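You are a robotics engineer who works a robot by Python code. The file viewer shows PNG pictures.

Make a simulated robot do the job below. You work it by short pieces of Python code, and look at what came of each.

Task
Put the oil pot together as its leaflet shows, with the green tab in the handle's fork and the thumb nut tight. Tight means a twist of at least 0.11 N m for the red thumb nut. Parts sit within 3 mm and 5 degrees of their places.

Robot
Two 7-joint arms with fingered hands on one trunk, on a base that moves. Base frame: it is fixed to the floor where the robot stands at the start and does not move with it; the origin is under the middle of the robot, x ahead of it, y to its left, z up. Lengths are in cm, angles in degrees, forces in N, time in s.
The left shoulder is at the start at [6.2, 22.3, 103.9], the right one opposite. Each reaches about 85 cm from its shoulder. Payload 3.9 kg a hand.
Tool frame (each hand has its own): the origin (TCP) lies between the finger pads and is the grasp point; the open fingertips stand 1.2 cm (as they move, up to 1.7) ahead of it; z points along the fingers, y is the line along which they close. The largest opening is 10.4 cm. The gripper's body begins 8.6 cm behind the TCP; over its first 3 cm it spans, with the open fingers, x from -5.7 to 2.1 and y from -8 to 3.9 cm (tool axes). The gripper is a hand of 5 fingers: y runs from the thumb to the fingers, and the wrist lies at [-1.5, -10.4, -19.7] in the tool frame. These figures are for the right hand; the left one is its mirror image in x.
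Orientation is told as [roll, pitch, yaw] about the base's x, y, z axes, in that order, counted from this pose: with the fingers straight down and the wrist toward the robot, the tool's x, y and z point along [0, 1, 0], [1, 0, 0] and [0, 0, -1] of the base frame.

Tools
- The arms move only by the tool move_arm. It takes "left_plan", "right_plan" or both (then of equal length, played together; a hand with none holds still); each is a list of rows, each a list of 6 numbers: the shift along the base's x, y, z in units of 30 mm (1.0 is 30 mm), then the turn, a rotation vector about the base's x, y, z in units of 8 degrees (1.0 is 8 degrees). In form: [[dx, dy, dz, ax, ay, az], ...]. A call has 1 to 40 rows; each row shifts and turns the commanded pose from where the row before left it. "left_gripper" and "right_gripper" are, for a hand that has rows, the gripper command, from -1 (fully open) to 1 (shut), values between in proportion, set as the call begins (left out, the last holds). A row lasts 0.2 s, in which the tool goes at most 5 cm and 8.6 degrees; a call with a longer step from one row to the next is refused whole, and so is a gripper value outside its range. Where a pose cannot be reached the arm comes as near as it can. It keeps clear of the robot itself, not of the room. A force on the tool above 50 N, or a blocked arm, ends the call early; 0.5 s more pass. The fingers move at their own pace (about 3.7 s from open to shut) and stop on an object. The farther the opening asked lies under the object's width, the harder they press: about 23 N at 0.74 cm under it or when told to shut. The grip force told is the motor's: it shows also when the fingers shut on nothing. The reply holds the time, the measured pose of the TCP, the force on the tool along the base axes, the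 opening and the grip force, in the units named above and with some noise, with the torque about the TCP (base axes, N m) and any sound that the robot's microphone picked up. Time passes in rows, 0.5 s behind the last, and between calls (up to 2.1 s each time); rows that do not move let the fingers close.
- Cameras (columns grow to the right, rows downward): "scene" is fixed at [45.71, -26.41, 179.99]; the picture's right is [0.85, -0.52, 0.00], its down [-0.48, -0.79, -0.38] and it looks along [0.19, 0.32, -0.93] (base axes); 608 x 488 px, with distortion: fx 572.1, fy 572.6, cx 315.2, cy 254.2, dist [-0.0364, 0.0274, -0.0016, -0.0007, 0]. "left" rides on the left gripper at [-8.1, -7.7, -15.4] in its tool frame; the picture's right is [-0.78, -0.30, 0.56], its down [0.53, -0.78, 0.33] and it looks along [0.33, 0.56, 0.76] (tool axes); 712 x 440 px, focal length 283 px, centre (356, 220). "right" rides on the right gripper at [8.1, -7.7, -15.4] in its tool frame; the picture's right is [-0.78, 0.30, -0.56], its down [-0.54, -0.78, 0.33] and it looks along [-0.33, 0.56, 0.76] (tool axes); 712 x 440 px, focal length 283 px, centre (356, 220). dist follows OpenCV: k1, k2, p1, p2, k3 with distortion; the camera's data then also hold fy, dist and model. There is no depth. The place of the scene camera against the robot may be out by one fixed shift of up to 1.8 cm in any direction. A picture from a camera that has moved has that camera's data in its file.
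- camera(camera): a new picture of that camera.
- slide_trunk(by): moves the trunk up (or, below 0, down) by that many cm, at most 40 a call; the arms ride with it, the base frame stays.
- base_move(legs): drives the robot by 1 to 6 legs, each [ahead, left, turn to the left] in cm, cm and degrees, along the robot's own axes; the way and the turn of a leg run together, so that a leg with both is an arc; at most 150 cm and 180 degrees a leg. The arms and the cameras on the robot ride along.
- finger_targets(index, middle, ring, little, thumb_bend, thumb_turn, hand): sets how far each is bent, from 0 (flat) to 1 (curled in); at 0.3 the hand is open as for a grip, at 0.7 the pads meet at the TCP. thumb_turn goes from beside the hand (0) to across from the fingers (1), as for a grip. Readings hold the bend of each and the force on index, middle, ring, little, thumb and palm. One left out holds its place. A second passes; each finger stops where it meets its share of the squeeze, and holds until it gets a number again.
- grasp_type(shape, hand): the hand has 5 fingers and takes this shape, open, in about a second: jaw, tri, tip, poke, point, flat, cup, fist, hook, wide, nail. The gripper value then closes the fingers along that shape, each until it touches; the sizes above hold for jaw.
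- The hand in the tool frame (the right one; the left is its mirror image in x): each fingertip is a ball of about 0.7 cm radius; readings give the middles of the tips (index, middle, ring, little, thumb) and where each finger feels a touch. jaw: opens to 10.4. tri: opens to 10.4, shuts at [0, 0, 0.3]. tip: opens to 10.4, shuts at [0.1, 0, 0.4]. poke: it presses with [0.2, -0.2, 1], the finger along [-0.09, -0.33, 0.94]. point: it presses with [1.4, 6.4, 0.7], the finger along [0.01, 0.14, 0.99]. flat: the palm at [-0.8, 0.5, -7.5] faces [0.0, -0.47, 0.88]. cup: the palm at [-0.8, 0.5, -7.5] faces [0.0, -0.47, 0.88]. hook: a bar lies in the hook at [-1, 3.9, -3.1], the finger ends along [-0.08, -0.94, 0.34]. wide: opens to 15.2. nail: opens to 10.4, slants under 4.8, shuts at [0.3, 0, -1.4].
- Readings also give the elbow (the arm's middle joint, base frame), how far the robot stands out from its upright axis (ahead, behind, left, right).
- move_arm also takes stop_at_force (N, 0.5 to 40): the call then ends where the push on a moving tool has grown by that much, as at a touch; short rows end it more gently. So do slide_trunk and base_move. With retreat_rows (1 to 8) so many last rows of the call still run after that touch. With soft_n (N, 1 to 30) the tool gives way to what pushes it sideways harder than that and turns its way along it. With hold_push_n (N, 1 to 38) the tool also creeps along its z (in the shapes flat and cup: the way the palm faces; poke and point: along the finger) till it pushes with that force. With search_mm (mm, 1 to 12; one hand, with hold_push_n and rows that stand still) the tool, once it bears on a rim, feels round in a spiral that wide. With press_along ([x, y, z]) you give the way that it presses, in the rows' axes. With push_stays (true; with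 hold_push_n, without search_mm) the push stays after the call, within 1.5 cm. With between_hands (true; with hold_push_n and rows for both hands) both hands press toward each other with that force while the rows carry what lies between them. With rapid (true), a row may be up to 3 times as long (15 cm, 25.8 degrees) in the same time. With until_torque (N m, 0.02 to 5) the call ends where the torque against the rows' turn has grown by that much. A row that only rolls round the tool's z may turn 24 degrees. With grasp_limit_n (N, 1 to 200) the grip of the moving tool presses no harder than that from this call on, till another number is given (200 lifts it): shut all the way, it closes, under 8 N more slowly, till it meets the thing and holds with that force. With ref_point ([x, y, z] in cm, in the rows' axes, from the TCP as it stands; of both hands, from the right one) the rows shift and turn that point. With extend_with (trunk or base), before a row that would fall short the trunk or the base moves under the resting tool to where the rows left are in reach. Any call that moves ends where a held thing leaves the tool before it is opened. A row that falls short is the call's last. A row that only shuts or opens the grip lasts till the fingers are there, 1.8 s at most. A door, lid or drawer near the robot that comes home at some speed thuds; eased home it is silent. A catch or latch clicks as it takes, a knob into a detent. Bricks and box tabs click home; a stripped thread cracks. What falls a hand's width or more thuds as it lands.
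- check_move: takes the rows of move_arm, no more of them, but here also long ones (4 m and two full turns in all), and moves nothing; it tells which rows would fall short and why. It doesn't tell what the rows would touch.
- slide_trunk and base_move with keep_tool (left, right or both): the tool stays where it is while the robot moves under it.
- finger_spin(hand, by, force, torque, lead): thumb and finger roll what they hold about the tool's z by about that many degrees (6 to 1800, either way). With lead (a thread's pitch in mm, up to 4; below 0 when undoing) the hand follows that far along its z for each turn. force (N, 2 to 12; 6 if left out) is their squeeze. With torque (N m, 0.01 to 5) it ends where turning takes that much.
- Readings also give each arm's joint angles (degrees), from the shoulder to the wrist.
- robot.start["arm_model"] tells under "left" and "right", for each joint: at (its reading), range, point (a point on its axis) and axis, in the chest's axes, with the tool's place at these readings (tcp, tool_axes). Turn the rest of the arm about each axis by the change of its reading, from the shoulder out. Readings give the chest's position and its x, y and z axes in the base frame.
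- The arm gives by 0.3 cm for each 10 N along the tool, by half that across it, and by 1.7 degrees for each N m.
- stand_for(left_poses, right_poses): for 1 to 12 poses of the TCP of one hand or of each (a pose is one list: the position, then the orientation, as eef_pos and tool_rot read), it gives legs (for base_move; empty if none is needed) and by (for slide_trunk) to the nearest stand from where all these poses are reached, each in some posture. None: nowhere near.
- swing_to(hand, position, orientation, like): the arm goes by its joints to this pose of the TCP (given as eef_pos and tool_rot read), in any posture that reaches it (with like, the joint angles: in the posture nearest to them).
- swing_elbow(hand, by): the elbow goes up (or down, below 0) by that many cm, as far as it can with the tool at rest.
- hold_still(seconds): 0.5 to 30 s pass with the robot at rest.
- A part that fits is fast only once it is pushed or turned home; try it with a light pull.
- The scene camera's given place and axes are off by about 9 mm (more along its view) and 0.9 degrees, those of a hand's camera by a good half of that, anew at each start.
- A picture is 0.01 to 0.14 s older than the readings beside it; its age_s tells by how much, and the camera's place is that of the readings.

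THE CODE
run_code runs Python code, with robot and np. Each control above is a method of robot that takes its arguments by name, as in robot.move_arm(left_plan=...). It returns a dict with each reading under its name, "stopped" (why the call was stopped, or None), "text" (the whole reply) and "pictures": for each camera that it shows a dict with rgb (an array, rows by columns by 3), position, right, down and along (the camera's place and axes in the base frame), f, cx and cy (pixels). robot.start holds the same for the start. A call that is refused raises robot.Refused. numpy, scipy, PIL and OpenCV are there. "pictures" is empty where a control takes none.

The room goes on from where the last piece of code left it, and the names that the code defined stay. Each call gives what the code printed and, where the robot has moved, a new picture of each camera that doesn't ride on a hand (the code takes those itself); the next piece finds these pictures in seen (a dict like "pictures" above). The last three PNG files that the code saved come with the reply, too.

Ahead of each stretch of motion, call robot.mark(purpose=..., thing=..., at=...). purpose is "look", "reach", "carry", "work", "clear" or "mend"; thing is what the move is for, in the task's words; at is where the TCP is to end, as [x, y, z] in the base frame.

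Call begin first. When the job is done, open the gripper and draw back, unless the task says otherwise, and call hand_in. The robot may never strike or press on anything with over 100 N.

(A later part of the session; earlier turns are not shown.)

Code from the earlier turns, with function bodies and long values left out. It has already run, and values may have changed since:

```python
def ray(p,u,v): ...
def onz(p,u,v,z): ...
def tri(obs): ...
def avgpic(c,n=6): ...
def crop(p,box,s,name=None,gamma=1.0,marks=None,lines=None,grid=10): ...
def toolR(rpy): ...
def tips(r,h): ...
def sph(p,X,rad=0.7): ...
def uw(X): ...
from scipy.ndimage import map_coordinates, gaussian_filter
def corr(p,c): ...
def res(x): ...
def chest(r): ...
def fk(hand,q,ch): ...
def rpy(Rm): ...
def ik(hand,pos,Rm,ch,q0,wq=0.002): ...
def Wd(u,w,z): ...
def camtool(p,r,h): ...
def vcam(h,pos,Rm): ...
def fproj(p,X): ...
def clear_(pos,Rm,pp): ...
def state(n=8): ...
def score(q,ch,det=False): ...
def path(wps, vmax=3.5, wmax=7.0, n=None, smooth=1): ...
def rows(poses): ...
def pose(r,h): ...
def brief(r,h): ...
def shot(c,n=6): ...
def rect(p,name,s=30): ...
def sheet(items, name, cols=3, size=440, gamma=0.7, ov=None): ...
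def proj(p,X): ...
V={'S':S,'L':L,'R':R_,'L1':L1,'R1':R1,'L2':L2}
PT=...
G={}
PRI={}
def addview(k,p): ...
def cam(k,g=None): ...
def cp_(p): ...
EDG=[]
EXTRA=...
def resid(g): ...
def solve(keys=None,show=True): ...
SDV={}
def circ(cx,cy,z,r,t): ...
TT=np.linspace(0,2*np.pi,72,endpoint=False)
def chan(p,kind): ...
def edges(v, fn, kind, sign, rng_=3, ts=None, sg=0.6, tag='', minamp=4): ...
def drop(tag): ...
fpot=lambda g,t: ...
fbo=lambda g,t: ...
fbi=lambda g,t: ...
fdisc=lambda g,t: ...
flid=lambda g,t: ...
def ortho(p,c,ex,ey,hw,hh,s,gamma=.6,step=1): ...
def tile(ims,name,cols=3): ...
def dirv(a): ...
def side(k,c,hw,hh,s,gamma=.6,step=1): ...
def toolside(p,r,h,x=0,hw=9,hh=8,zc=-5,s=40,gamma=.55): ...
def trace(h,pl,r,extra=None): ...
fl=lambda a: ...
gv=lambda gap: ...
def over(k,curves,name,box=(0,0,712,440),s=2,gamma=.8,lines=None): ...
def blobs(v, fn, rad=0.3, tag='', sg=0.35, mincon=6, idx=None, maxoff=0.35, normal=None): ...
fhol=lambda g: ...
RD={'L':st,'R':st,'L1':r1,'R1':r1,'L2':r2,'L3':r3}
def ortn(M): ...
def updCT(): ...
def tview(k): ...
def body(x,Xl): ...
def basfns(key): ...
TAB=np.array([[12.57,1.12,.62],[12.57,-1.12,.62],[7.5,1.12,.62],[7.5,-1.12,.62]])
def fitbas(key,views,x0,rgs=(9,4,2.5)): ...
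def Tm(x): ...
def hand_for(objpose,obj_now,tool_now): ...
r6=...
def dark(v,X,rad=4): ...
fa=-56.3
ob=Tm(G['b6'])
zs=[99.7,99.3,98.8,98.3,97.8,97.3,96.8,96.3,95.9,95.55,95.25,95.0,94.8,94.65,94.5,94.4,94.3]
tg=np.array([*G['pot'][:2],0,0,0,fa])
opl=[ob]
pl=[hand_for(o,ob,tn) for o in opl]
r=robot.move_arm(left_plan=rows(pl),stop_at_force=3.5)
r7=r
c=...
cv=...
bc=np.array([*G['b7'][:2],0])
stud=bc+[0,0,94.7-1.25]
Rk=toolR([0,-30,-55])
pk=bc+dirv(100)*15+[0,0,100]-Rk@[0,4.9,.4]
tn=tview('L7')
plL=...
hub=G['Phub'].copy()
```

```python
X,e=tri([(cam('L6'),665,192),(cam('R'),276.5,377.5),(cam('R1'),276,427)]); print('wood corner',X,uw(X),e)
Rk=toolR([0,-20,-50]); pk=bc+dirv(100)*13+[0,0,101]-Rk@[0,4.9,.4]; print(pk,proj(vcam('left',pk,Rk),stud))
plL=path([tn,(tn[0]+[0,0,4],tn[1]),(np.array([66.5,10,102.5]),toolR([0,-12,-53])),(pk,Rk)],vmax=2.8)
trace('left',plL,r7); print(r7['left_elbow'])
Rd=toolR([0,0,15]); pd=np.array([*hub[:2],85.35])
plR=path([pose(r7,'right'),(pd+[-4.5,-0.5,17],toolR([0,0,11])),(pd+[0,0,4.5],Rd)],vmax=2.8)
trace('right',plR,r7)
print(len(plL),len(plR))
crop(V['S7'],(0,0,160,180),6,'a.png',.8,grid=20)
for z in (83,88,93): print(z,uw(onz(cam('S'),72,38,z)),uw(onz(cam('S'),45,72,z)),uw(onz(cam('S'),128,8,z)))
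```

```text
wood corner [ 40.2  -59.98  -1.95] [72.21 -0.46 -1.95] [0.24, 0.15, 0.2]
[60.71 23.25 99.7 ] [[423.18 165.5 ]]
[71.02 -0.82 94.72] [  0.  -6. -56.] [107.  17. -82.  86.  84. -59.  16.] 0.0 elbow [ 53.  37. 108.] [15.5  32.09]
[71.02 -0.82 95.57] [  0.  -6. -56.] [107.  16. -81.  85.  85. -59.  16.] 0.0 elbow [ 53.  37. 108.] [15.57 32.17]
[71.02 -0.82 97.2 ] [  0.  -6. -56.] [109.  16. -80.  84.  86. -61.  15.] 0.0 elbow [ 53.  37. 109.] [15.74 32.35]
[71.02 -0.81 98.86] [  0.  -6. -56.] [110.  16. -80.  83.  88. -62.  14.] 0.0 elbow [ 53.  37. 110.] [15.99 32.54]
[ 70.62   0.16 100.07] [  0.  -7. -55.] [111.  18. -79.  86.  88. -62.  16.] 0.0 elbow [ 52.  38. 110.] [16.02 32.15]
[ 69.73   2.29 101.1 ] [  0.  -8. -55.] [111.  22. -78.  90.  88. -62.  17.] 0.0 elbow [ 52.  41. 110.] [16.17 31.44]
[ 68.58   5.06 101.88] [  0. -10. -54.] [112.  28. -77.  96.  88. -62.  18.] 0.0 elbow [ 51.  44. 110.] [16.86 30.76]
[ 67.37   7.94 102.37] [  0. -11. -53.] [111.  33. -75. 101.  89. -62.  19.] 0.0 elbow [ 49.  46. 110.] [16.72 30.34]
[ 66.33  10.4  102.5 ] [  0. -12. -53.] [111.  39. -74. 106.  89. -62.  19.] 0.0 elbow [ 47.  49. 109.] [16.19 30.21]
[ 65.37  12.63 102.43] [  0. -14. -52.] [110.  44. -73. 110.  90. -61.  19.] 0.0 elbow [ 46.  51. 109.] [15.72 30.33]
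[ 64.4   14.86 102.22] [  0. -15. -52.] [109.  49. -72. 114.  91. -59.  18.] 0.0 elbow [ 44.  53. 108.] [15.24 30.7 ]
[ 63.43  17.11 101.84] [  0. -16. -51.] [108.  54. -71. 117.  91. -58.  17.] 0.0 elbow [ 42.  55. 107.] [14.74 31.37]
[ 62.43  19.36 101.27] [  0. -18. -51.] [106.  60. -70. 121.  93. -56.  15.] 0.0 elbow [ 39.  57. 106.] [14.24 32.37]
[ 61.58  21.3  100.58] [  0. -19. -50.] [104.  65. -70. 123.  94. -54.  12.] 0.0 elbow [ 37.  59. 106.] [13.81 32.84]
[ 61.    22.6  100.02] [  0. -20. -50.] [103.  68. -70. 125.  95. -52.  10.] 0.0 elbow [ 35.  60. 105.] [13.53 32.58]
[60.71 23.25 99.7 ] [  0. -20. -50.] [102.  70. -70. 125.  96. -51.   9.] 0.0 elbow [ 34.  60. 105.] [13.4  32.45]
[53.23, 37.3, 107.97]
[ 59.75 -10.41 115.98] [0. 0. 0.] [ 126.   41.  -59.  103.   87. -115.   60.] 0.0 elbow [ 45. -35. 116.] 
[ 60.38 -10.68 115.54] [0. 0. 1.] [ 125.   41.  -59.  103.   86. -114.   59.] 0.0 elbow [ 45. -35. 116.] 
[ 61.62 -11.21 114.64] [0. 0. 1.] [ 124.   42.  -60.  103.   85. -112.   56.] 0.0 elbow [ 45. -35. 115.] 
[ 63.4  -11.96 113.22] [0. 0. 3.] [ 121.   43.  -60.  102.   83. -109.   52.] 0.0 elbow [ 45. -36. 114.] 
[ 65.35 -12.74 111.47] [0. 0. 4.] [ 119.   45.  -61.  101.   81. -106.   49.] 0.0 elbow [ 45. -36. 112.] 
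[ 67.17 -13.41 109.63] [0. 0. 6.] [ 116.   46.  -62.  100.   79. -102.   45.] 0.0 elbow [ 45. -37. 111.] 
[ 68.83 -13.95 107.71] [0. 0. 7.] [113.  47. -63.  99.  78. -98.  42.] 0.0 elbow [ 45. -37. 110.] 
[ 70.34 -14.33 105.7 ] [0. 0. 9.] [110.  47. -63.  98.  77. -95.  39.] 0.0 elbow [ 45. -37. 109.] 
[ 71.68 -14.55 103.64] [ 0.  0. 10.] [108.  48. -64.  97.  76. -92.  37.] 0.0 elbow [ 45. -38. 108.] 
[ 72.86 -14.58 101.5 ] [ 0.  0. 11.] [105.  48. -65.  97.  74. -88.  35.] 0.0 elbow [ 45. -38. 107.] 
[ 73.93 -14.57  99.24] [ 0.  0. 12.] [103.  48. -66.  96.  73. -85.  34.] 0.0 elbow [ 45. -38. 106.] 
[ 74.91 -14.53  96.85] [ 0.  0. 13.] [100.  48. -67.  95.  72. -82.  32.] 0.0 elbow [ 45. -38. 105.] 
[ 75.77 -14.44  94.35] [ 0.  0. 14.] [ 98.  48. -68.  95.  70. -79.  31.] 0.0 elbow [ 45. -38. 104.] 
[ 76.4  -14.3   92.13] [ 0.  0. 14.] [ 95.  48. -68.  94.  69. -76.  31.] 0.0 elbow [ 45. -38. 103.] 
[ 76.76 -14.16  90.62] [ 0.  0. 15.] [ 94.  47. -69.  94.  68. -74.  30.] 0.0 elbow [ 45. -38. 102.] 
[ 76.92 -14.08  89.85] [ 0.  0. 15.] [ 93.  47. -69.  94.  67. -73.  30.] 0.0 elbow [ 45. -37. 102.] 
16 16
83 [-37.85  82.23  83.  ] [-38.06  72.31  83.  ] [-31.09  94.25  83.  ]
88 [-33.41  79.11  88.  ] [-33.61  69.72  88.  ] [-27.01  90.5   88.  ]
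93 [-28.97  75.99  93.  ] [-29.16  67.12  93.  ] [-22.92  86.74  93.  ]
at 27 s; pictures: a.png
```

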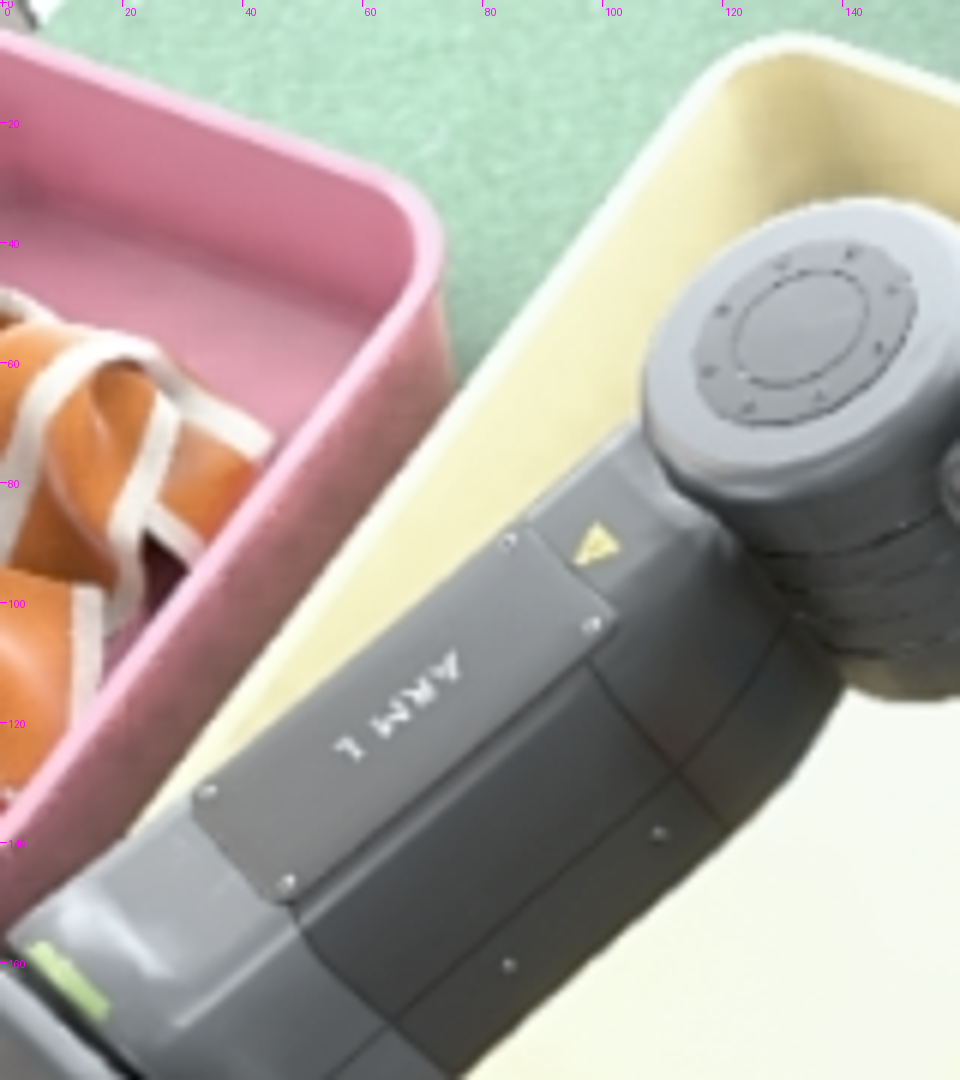

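```python
robot.mark(purpose='clear',thing='strainer with the green tab',at=fl(pk))
r=robot.move_arm(left_plan=[[0]*6]*4+rows(plL),left_gripper=gv(8.3)); brief(r,'left'); print(r['left_elbow'])
assert r['stopped'] is None
addview('R8',shot('right')); RD['R8']=r
robot.mark(purpose='reach',thing='yellow mesh disc',at=fl(pd))
r=robot.grasp_type(shape='tri',hand='right')
plR=path([tview('R7'),(pd+[-4.5,-0.5,17],toolR([0,0,11])),(pd+[0,0,4],Rd)],vmax=2.8)
r=robot.move_arm(right_plan=rows(plR),right_gripper=gv(4.2)); brief(r,'right'); r9=r
for c,k in (('left','L9'),('right','R9'),('scene','S9')):
    addview(k,shot(c))
    if c!='scene': RD[k]=r
fo,fi,fh=basfns('b7'); cv=[fo(G,TT),fi(G,TT),fh(G),body(G['b7'],TAB),fdisc(G,TT),flid(G,TT),G['Pnut'],G['Phub']]
over('L9',cv,'a.png'); over('R9',cv,'b.png',lines=[sph(cam('R9'),X) for X in tips(r,'right')])
```

```text
t 32.6 stopped None
  left eef_pos [60.83, 23.11, 99.72]
  left tool_rot [-0.1, -20.2, -49.8]
  left contact_force [-0.2, -0.1, 0.2]
  left torque [-0.01, 0.01, 0.01]
  left finger_gap 8.38
  left gripper_force 0.1
  left finger forces [0.1, 0.0, 0.1, 0.0, 0.0, 0.0]
  left fingertips [[-0.88, 4.92, 0.38], [0.86, 4.89, 0.41], [2.51, -0.67, -5.5], [3.6, -0.81, -6.19], [-0.01, -4.97, 0.32]]
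  left joint angles [100.8, 69.4, -67.7, 125.7, 94.7, -51.5, 10.3]
  chest [17.68, 7.72, 104.65] [-16.5, 22.6]
  >> left joints allow a turn about the tool's z of: [190.0, -150.0]
[34.25, 59.98, 105.12]
t 37.6 stopped None
  right eef_pos [76.44, -14.06, 89.51]
  right tool_rot [0.1, -0.2, 15.3]
  right contact_force [0.0, -0.1, -0.1]
  right torque [0.01, -0.01, 0.03]
  right finger_gap 4.21
  right gripper_force 0.1
  right finger forces [0.1, 0.1, 0.0, 0.0, 0.0, 0.1]
  right fingertips [[0.91, 2.82, 0.41], [-0.89, 2.83, 0.38], [-2.52, -0.75, -5.59], [-3.59, -0.84, -6.22], [0.0, -2.89, 0.29]]
  right joint angles [99.1, 49.3, -78.2, 94.9, 70.7, -68.6, 32.5]
  chest [17.69, 7.61, 104.44] [-16.5, 22.6]
  >> right joints allow a turn about the tool's z of: [150.0, -110.0]
at 38 s; pictures: scene, a.png, b.png
```

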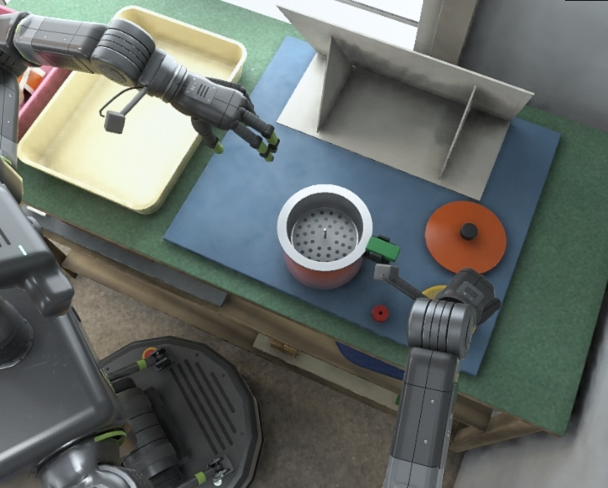

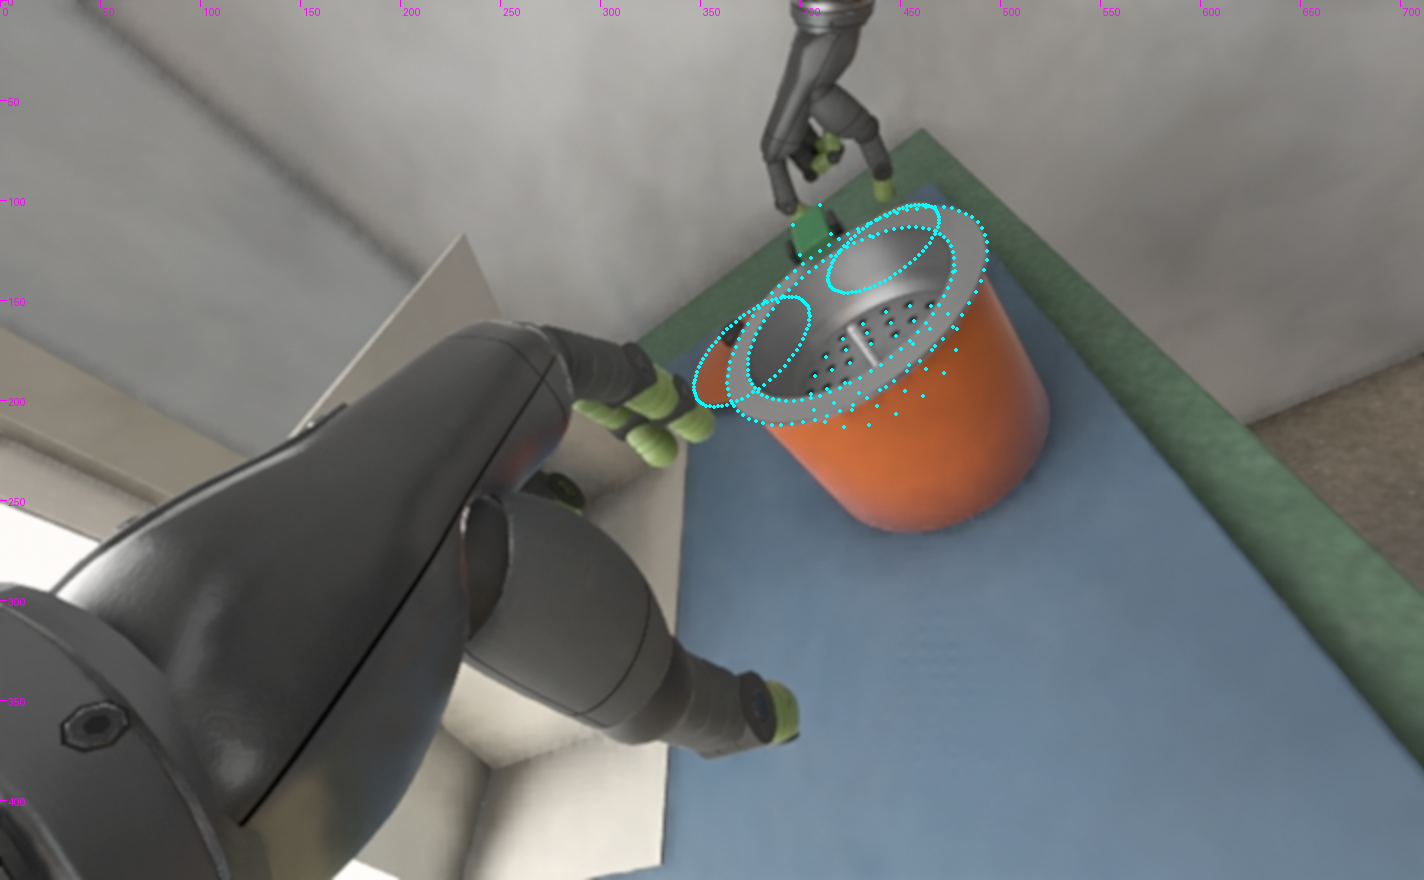

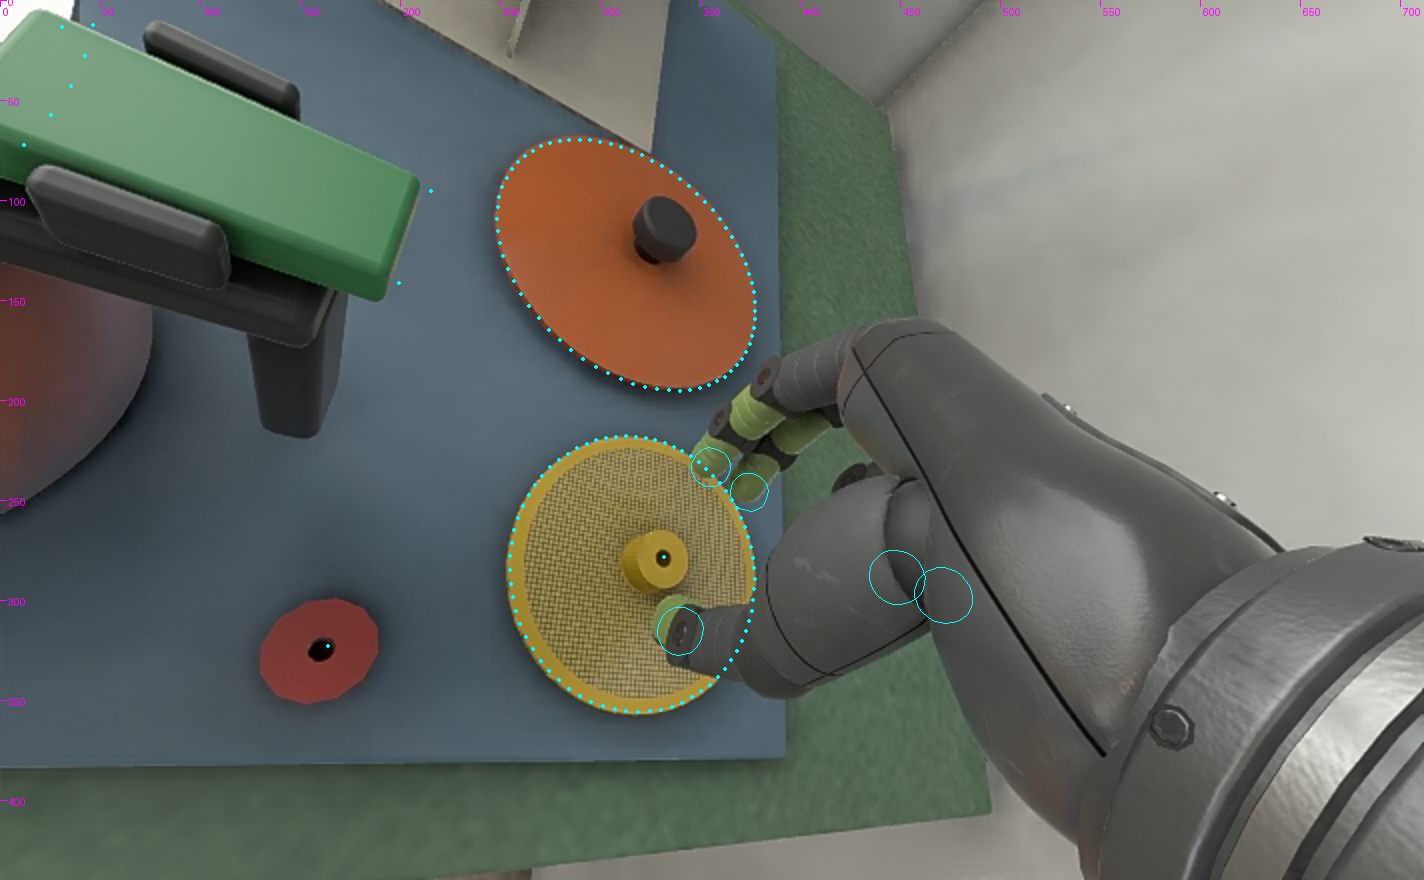

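```python
PT['nut'].append(dark('R8',G['Pnut'],5));PT['hub'].append(dark('R8',G['Phub'],4))
EXTRA.append(lambda g:list((cam('R8',g)['position']-cam('R1',g)['position'])/.04))
PT['nut'].append(dark('R9',G['Pnut'],14));PT['hub'].append(dark('R9',G['Phub'],8))
PT['matFR'].append(('R9',392,378.7)); PT['baseFL'].append(('L9',330.5,432)); PT['topR'].append(('L9',231.5,116.5))
solve(['dvR8','dvR9','dvL9'],show=False)
edges('R9',fdisc,'R',-1,3,tag='init',sg=1);edges('R9',flid,'red',-1,3,tag='init',sg=1)
cv=fitbas('b9',['L9','R8','S9'],G['b7'],rgs=(3,2))
EXTRA.append(lambda g:[g['b9'][3]/.1,g['b9'][4]/.1])
solve(show=['Cscene','Cleft','Cright','pot','b7','b9','Pnut','Phub','Pknob','dvL9','dvR9','disc','lid','PmatFR'])
updCT(); tn=tview('R9'); print(tn[0],rpy(tn[1]))
def tipsv(k,r,h): p,Rm=tview(k); return p+np.array(r[h+'_fingertips'])@Rm.T
tp=tipsv('R9',r9,'right')
hub=G['Phub']
over('R9',[circ(*hub,1.15,TT[::2]),circ(*hub[:2],G['disc'][0]-.1,1.15,TT[::2]),fdisc(G,TT)],'a.png',box=(280,190,420,350),s=7,lines=[sph(cam('R9'),X,.6) for X in tp])
over('L9',[body(G['b9'],np.array([[0,0,-1.25],[0,0,-4.4]]))],'b.png',box=(360,10,500,200),s=6,lines=[sph(cam('L9'),X,.6) for X in tp])
tile([side('R9',[*G['Phub'][:2],85],3,4,60),side('R9',[*G['Pknob'][:2],85],3,4,60),side('L7',[*G['Pnut'][:2],84],3,4,60),side('L7',[*G['Phub'][:2],85],3,4,60),ortho(V['R9'],G['Pnut'],[1,0,0],[0,1,0],2,2,90),ortho(V['R9'],G['Phub'],[1,0,0],[0,1,0],2,2,90),side('L9',[*G['b9'][:2],92],3,4,60,1)],'c.png',4)
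```

```text
b9 [ 66.     6.74  94.82  -0.38   0.26 -56.16] +- [0.01 0.01 0.01 0.09 0.08 0.1 ] [(56, 63, 13), (70, 71, 35), (72, 72, 33)]
rms 0.6076548368768195
Cscene [-0.82  0.53  2.09 -0.01 -0.36  0.8 ] +- [0.13 0.13 0.14 0.08 0.07 0.08]
Cleft [ 0.21  0.12  0.67  0.15 -0.15  0.13] +- [0.06 0.05 0.08 0.07 0.06 0.08]
Cright [ 0.17 -0.03 -0.1  -0.25 -0.21 -0.04] +- [0.06 0.06 0.09 0.07 0.07 0.09]
Pnut [67.91 -7.86 84.54] +- [0.07 0.05 0.09]
Phub [ 76.81 -14.05  85.76] +- [0.07 0.06 0.09]
Pknob [88.94 -4.25 86.68] +- [0.08 0.07 0.1 ]
PmatFR [ 75.5  -24.66  83.07] +- [0.13 0.13 0.17]
pot [65.96  6.89 94.47  6.74] +- [0.06 0.05 0.08 0.01]
disc [84.42  5.47] +- [0.09 0.01]
lid [83.91  7.29] +- [0.09 0.01]
b7 [ 65.96   6.77  94.85  -0.18   0.02 -56.43] +- [0.06 0.05 0.08 0.14 0.14 0.12]
dvL9 [ 0.01 -0.   -0.03  0.03  0.    0.03] +- [0.03 0.04 0.04 0.06 0.05 0.06]
dvR9 [ 0.01 -0.01  0.14 -0.05  0.01  0.02] +- [0.03 0.03 0.07 0.06 0.05 0.05]
b9 [ 65.96   6.73  94.84  -0.02   0.02 -56.32] +- [0.06 0.05 0.08 0.07 0.07 0.13]
[ 76.65 -13.96  89.4 ] [ 0.15 -0.11 15.16]
at 38 s; pictures: a.png, b.png, c.png
```

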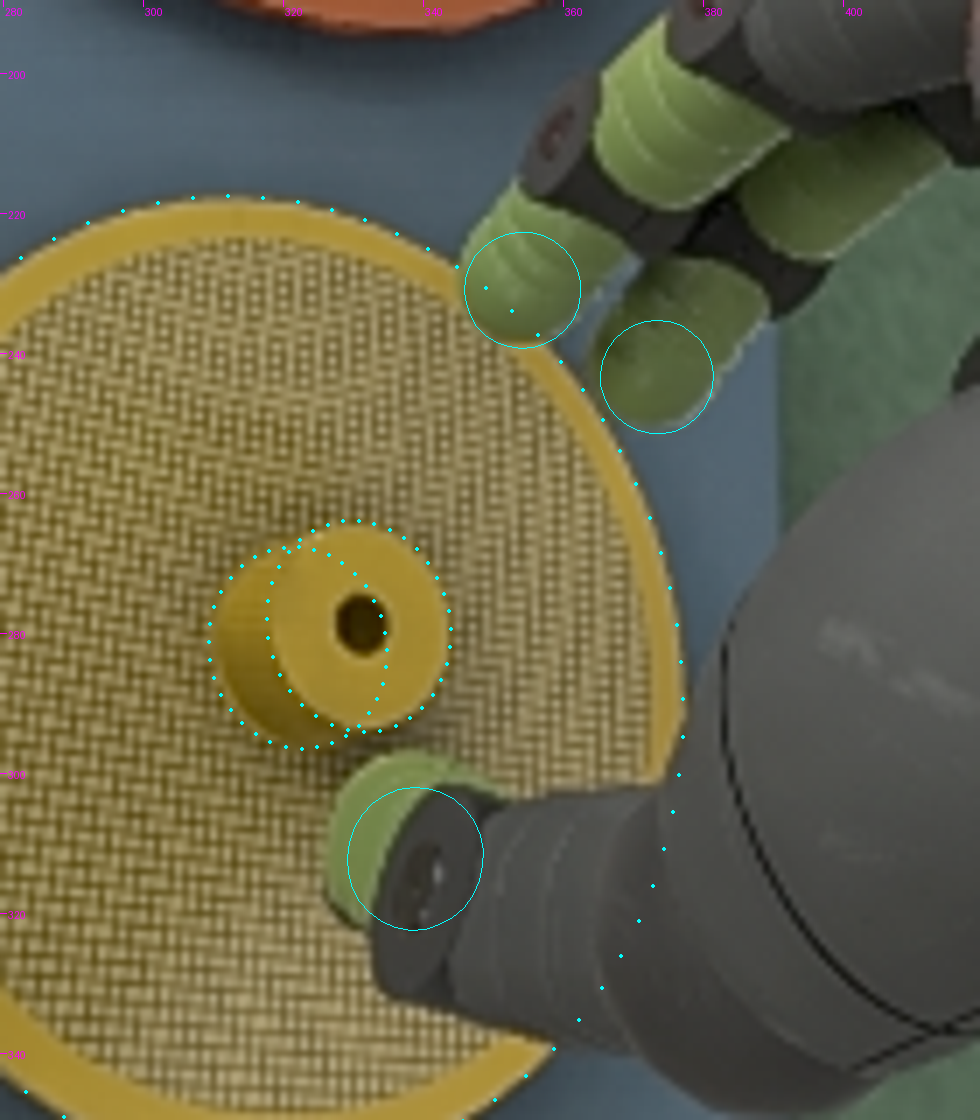

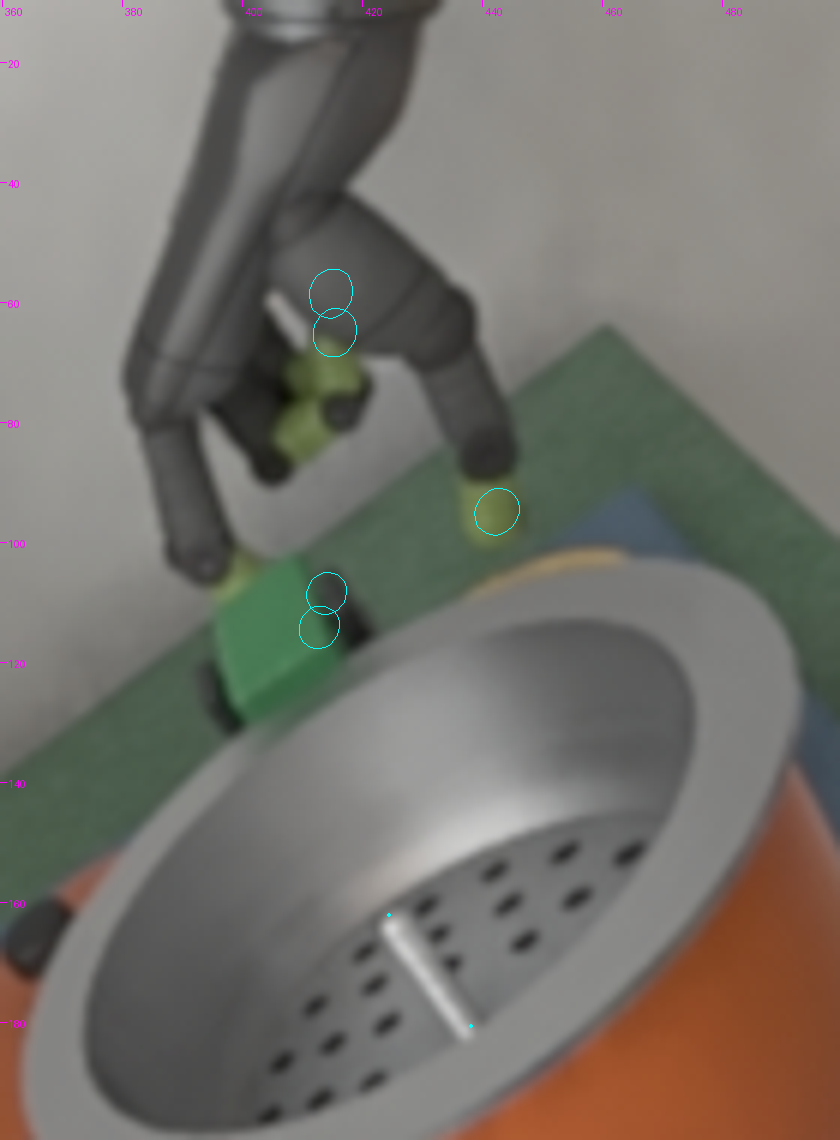

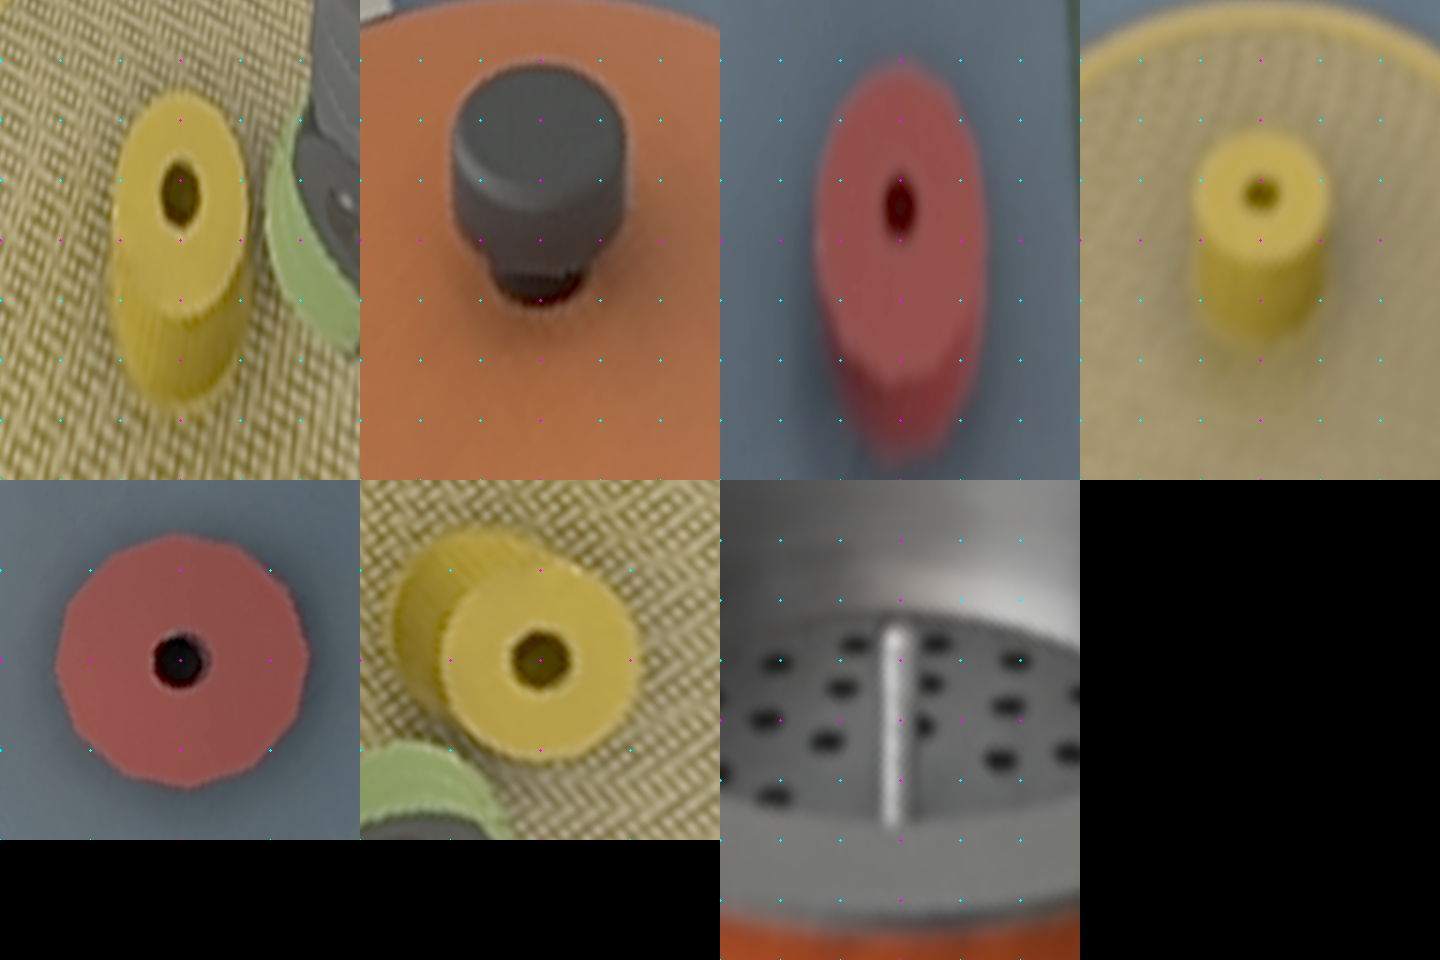

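```python
Rd=toolR([0,0,15]); pd=np.array([*G['Phub'][:2],85.52])-0.18*Rd[:,1]
pl=path([tn,(pd,Rd)],vmax=1.2)
r=robot.move_arm(right_plan=rows(pl)); brief(r,'right')
if r['stopped'] is None and max(r['right_finger forces'])<1:
    r=robot.move_arm(right_plan=[[0]*6]*2,right_gripper=1,grasp_limit_n=12); brief(r,'right'); r10=r
    addview('R10',shot('right')); RD['R10']=r; print(tview('R10')[0])
    over('R10',[circ(*hub,1.1,TT[::2]),fdisc(G,TT),hub],'a.png',box=(250,170,450,370),s=5)
```

```text
t 39.4 stopped None
  right eef_pos [76.57, -14.18, 85.87]
  right tool_rot [-0.1, 0.1, 15.1]
  right contact_force [0.3, 0.3, 2.0]
  right torque [0.02, -0.03, -0.04]
  right finger_gap 4.19
  right gripper_force 0.1
  right finger forces [1.7, 0.0, 0.0, 0.0, 0.0, 0.0]
  right fingertips [[0.88, 2.92, 0.4], [-0.89, 2.83, 0.38], [-2.52, -0.75, -5.59], [-3.59, -0.84, -6.22], [0.0, -2.89, 0.29]]
  right joint angles [96.3, 49.9, -80.7, 95.4, 68.1, -64.8, 33.6]
  chest [17.66, 7.62, 104.46] [-16.5, 22.6]
  >> right_touch: [[1.34, 2.94, 1.15], -, -, -, -]
  >> right joints allow a turn about the tool's z of: [150.0, -110.0]
at 39 s; pictures: scene
```

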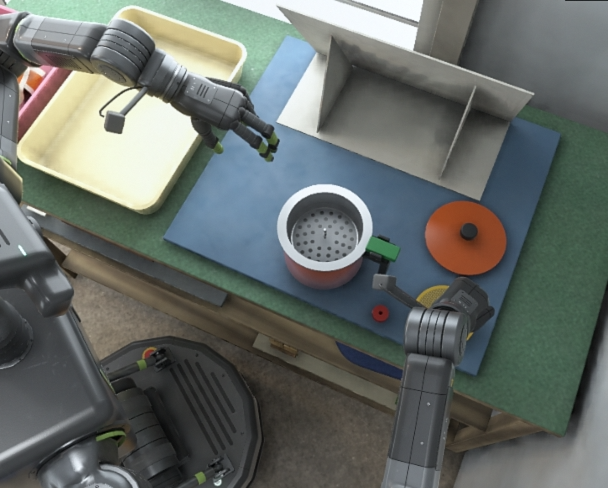

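```python
r10=r; addview('R10',shot('right')); RD['R10']=r; print(tview('R10')[0],rpy(tview('R10')[1]))
PT['nut'].append(dark('R10',G['Pnut'],14)); edges('R10',flid,'red',-1,4,tag='init',sg=1); solve(['dvR10']); print(tview('R10')[0],rpy(tview('R10')[1]))
over('R10',[circ(*hub,1.1,TT[::2]),fdisc(G,TT),hub,flid(G,TT),G['Pnut']],'a.png',box=(250,170,450,370),s=5)
over('R10',[circ(*hub,1.1,TT[::2]),fdisc(G,TT),hub,flid(G,TT),G['Pnut']],'b.png')
def discfns(key):
    return (lambda g,t:body(g[key],circ(0,0,g['disc'][0]-g['Phub'][2],g['disc'][1],t)), lambda g,t:body(g[key],circ(0,0,0,.33,t)))
def fitdisc(key,views,x0,rgs=(6,3,2)):
    G[key]=np.array(x0,float); fr,fhole=discfns(key)
    for rg in rgs:
        drop(key); n=[]
        for v in views:
            n.append(edges(v,fr,'yel',-1,rg,tag=key,minamp=8))
            if V[v]['cam']=='right':
                _,a,b=dark(v,G[key][:3],9); EDG.append((v,lambda g:np.array([g[key][:3]]*2),np.array([[a,b]]*2),np.eye(2),.15,key))
        solve([key],show=False)
    print(key,G[key],'+-',SDV[key],n); return [fr(G,TT),fhole(G,TT[::6])]
cv=fitdisc('d10',['R10'],[*hub,0,0,0]); print(hub)
```

```text
[ 76.6  -14.21  86.  ] [-0.2   0.16 15.16]
rms 0.6211510663638501
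dvR10 [-0.07 -0.03  0.09 -0.02 -0.08  0.02] +- [0.04 0.02 0.02 0.05 0.09 0.05]
[ 76.62 -14.15  85.89] [-0.13  0.21 15.16]
d10 [ 76.37 -13.77  86.56  -0.6    0.03   2.38] +- [ 5.08  2.95  8.09 10.   10.   10.  ] [0]
[ 76.81 -14.05  85.76]
at 39 s; pictures: a.png, b.png
```

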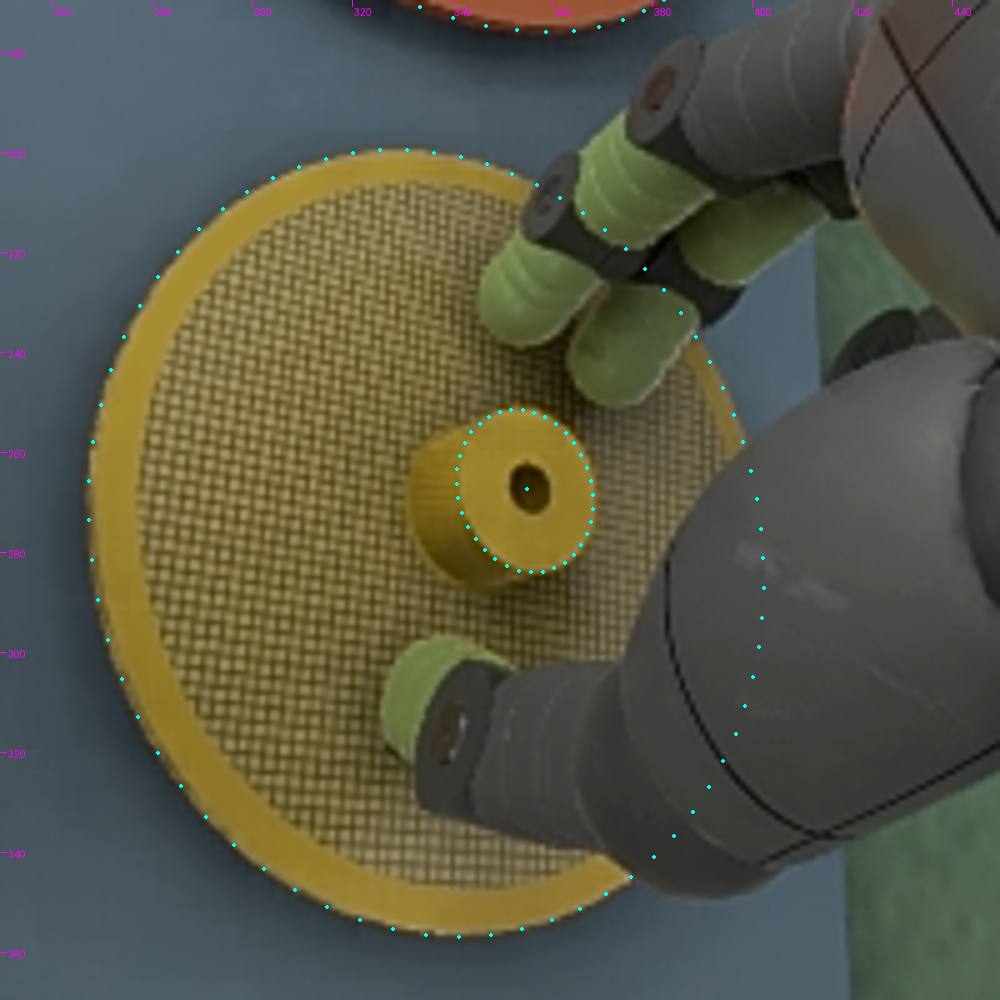

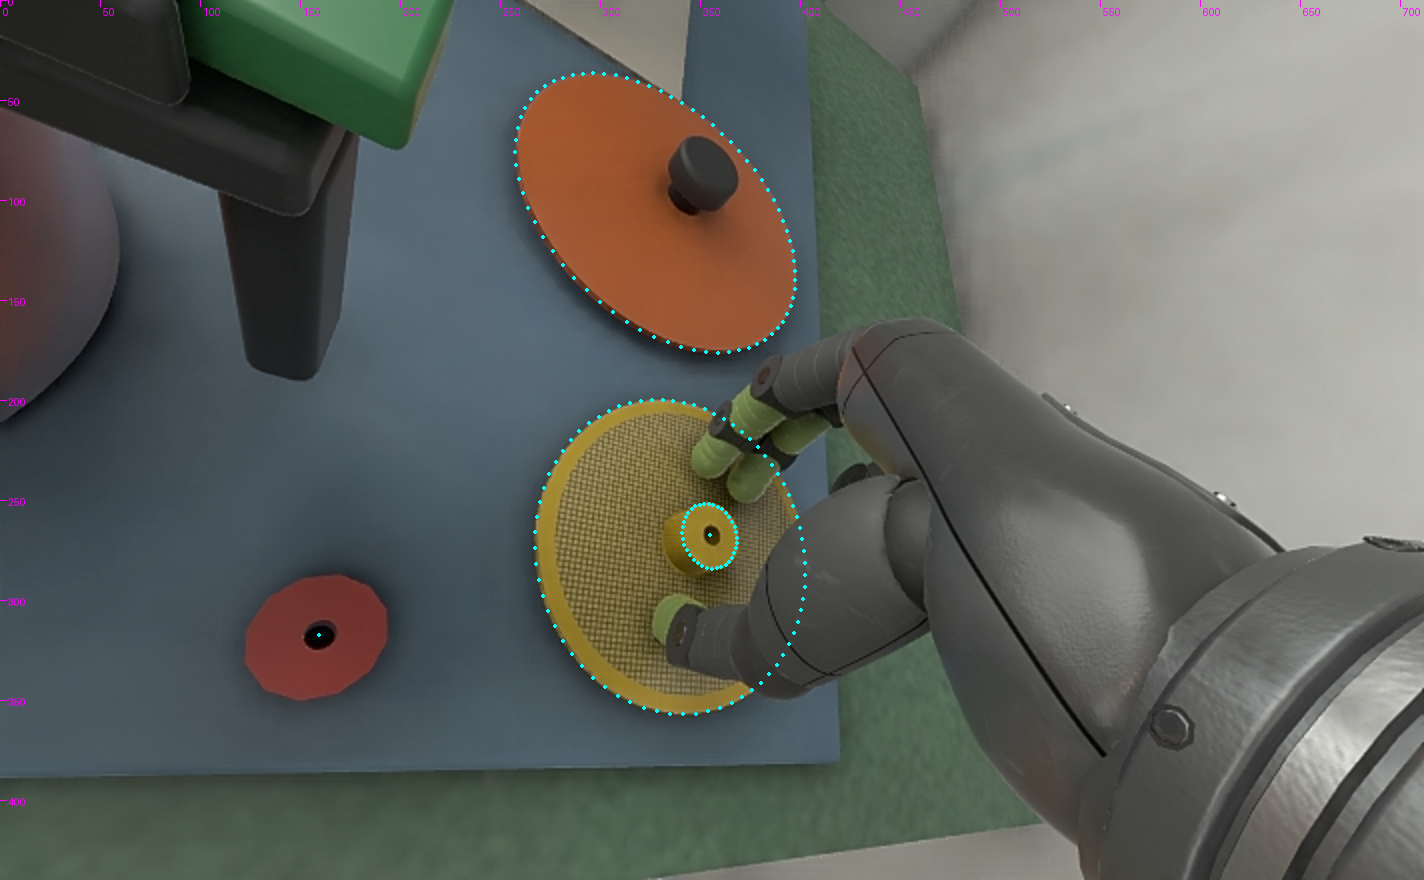

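```python
drop('d10'); del G['d10']
r=robot.move_arm(right_plan=[[0]*6]*2,right_gripper=1,grasp_limit_n=12); brief(r,'right'); r11=r
addview('R11',shot('right')); RD['R11']=r
PT['nut'].append(dark('R11',G['Pnut'],14)); edges('R11',flid,'red',-1,4,tag='init',sg=1); solve(['dvR11']); print(tview('R11')[0],rpy(tview('R11')[1]))
def fitdisc(key,views,x0,rgs=(6,3,2)):
    G[key]=np.array(x0,float); fr,fhole=discfns(key); PRI[key]=(np.array([*x0[:5],0.]),np.array([5,5,5,20,20,.01]))
    for rg in rgs:
        drop(key); n=[]
        for v in views:
            n.append(edges(v,fr,'yel',-1,rg,tag=key,minamp=8))
            if V[v]['cam']=='right':
                _,a,b=dark(v,G[key][:3],9); EDG.append((v,lambda g:np.array([g[key][:3]]*2),np.array([[a,b]]*2),np.eye(2),.3,key))
        solve([key],show=False); print(G[key],n)
    print(key,G[key],'+-',SDV[key],n); return [fr(G,TT),fhole(G,TT[::6])]
cv=fitdisc('d11',['R11'],[*hub,0,0,0])
over('R11',cv,'a.png',box=(250,170,450,370),s=5)
```

```text
t 42.0 stopped None
  right eef_pos [76.56, -14.19, 85.9]
  right tool_rot [-0.1, 0.2, 15.1]
  right contact_force [0.2, -0.1, 3.2]
  right torque [0.03, 0.0, 0.02]
  right finger_gap 0.64
  right gripper_force 12.2
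  right finger forces [10.2, 5.7, 0.1, 0.1, 13.0, 0.0]
  right fingertips [[0.92, 0.51, 0.49], [-0.9, 0.58, 0.35], [-2.36, -0.77, -6.31], [-3.64, -0.73, -6.75], [-0.13, -2.23, 0.37]]
  right joint angles [96.4, 49.9, -80.6, 95.4, 68.2, -64.8, 33.6]
  chest [17.64, 7.62, 104.45] [-16.5, 22.6]
  >> left_mean force: [0.09, -0.09, -0.11]
  >> right_mean force: [0.32, 0.07, 2.56]
  >> right_touch: [[0.64, 0.29, 0.55], [-0.63, 0.35, 0.42], -, -, [-0.11, -1.61, 0.34]]
  >> right joints allow a turn about the tool's z of: [150.0, -110.0]
rms 0.6205415726926932
dvR11 [-0.1  -0.01  0.1  -0.06 -0.09  0.01] +- [0.04 0.03 0.02 0.06 0.1  0.05]
[ 76.58 -14.16  85.88] [-0.12  0.27 15.14]
[ 75.45 -14.21  87.71  -6.14  14.75   0.  ] [15]
[ 75.17 -14.02  88.77  -9.5   17.17  -0.  ] [22]
[ 75.28 -14.01  88.55 -10.83  16.6   -0.  ] [19]
d11 [ 75.28 -14.01  88.55 -10.83  16.6   -0.  ] +- [0.04 0.05 0.06 1.38 0.59 0.01] [19]
at 42 s; pictures: scene, a.png
```

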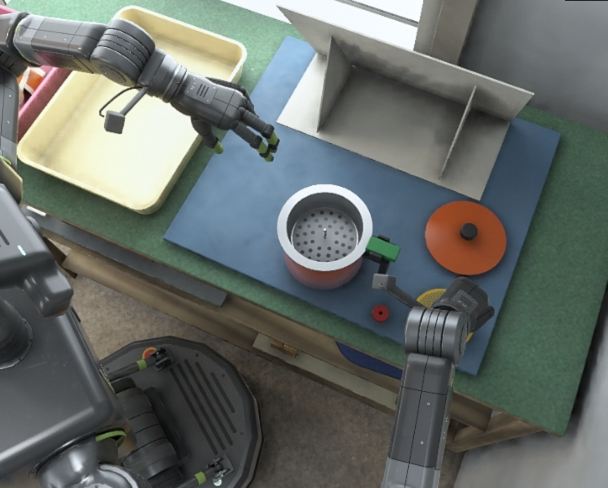

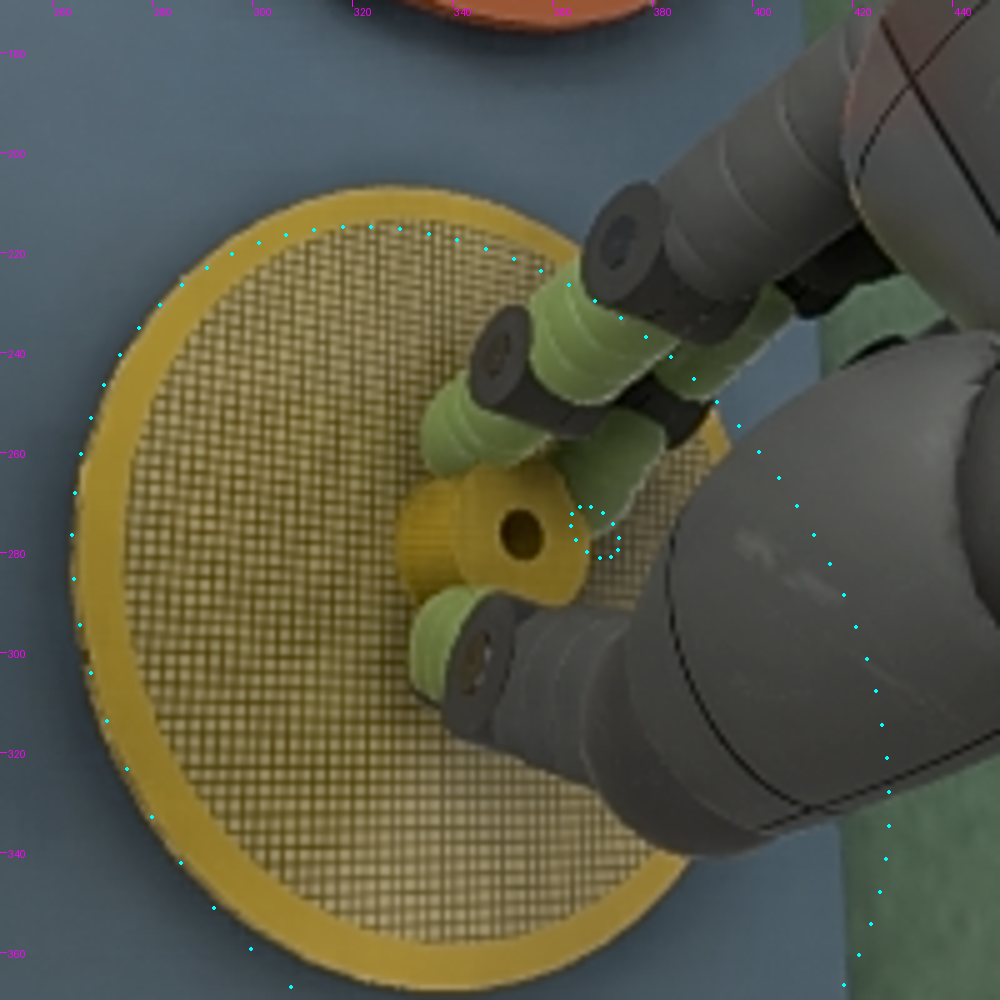

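```python
def fitdisc(key,views,x0,rgs=(6,3,2),hole=None):
    G[key]=np.array(x0,float); fr,fhole=discfns(key); PRI[key]=(np.array([*x0[:5],0.]),np.array([5,5,5,20,20,.01]))
    for rg in rgs:
        drop(key); n=[]
        for v in views:
            edges(v,fr,'yel',-1,rg,tag='tmp',minamp=8,ts=np.linspace(0,2*np.pi,144,endpoint=False))
            if EDG[-1][5]=='tmp':
                _,fn,uv,nn,sg,_=EDG.pop(); px=np.clip(np.round(uv-2*nn).astype(int),0,[V[v]['rgb'].shape[1]-1,V[v]['rgb'].shape[0]-1]); c=V[v]['rgb'][px[:,1],px[:,0]].astype(float)
                ok=(c[:,0]>1.08*c[:,1])&(c[:,1]>1.35*c[:,2]); n.append(int(ok.sum()))
                EDG.append((v,lambda g,fn=fn,ok=ok:fn(g)[ok],uv[ok],nn[ok],sg,key))
            if V[v]['cam']=='right':
                _,a,b=dark(v,G[key][:3] if hole is None else onz(cam(v),*hole,G[key][2]),8); EDG.append((v,lambda g:np.array([g[key][:3]]*2),np.array([[a,b]]*2),np.eye(2),.2,key))
        solve([key],show=False)
    print(key,G[key],'+-',SDV[key],n); return [fr(G,TT),fhole(G,TT[::6])]
cv=fitdisc('d11',['R11'],[*onz(cam('R11'),353.8,276.3,hub[2]),0,0,0],rgs=(3,2))
tn=tview('R11'); 
bc=np.array([*G['b9'][:2],0])
robot.mark(purpose='carry',thing='yellow mesh disc',at=fl(bc+[.5,.2,93]))
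pl=path([tn,(tn[0]+[0,0,5],tn[1])],vmax=1.4)
r=robot.move_arm(right_plan=rows(pl)); brief(r,'right'); r12=r
addview('R12',shot('right')); RD['R12']=r
PT['nut'].append(dark('R12',G['Pnut'],14)); edges('R12',flid,'red',-1,4,tag='init',sg=1); solve(['dvR12']); t12=tview('R12'); print(t12[0],rpy(t12[1]))
cv=fitdisc('d12',['R12'],[*(G['d11'][:3]+t12[0]-tn[0]),0,0,0],rgs=(5,3,2))
over('R12',cv,'a.png',box=(250,170,450,380),s=5)
```

```text
d11 [ 76.23 -14.36  85.7   -0.67  -0.37   0.  ] +- [0.01 0.01 0.02 0.27 0.26 0.01] [102]
t 43.8 stopped None
  right eef_pos [76.71, -14.21, 90.7]
  right tool_rot [-0.1, 0.2, 15.0]
  right contact_force [-0.1, 0.0, 0.0]
  right torque [-0.01, 0.0, 0.01]
  right finger_gap 0.62
  right gripper_force 9.3
  right finger forces [6.9, 4.8, 0.0, 0.0, 10.9, 0.0]
  right fingertips [[1.0, 0.4, 0.5], [-0.9, 0.73, 0.4], [-2.48, -0.38, -6.61], [-3.68, -0.56, -7.08], [0.06, -2.0, 0.22]]
  right joint angles [100.5, 48.9, -77.9, 93.9, 71.9, -70.3, 31.4]
  chest [17.68, 7.61, 104.45] [-16.5, 22.6]
  >> right_touch: [[0.61, 0.2, 0.52], [-0.53, 0.3, 0.5], -, -, [0.12, -1.64, 0.25]]
  >> right joints allow a turn about the tool's z of: [140.0, -110.0]
rms 0.6116433991617738
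dvR12 [-0.01  0.04 -0.03 -0.05 -0.01  0.02] +- [0.03 0.03 0.02 0.06 0.05 0.05]
[ 76.75 -14.23  90.67] [-0.22  0.33 15.12]
d12 [ 76.4  -14.32  90.46  -2.17  -0.45  -0.  ] +- [0.01 0.01 0.02 0.29 0.27 0.01] [102]
at 44 s; pictures: scene, a.png
```

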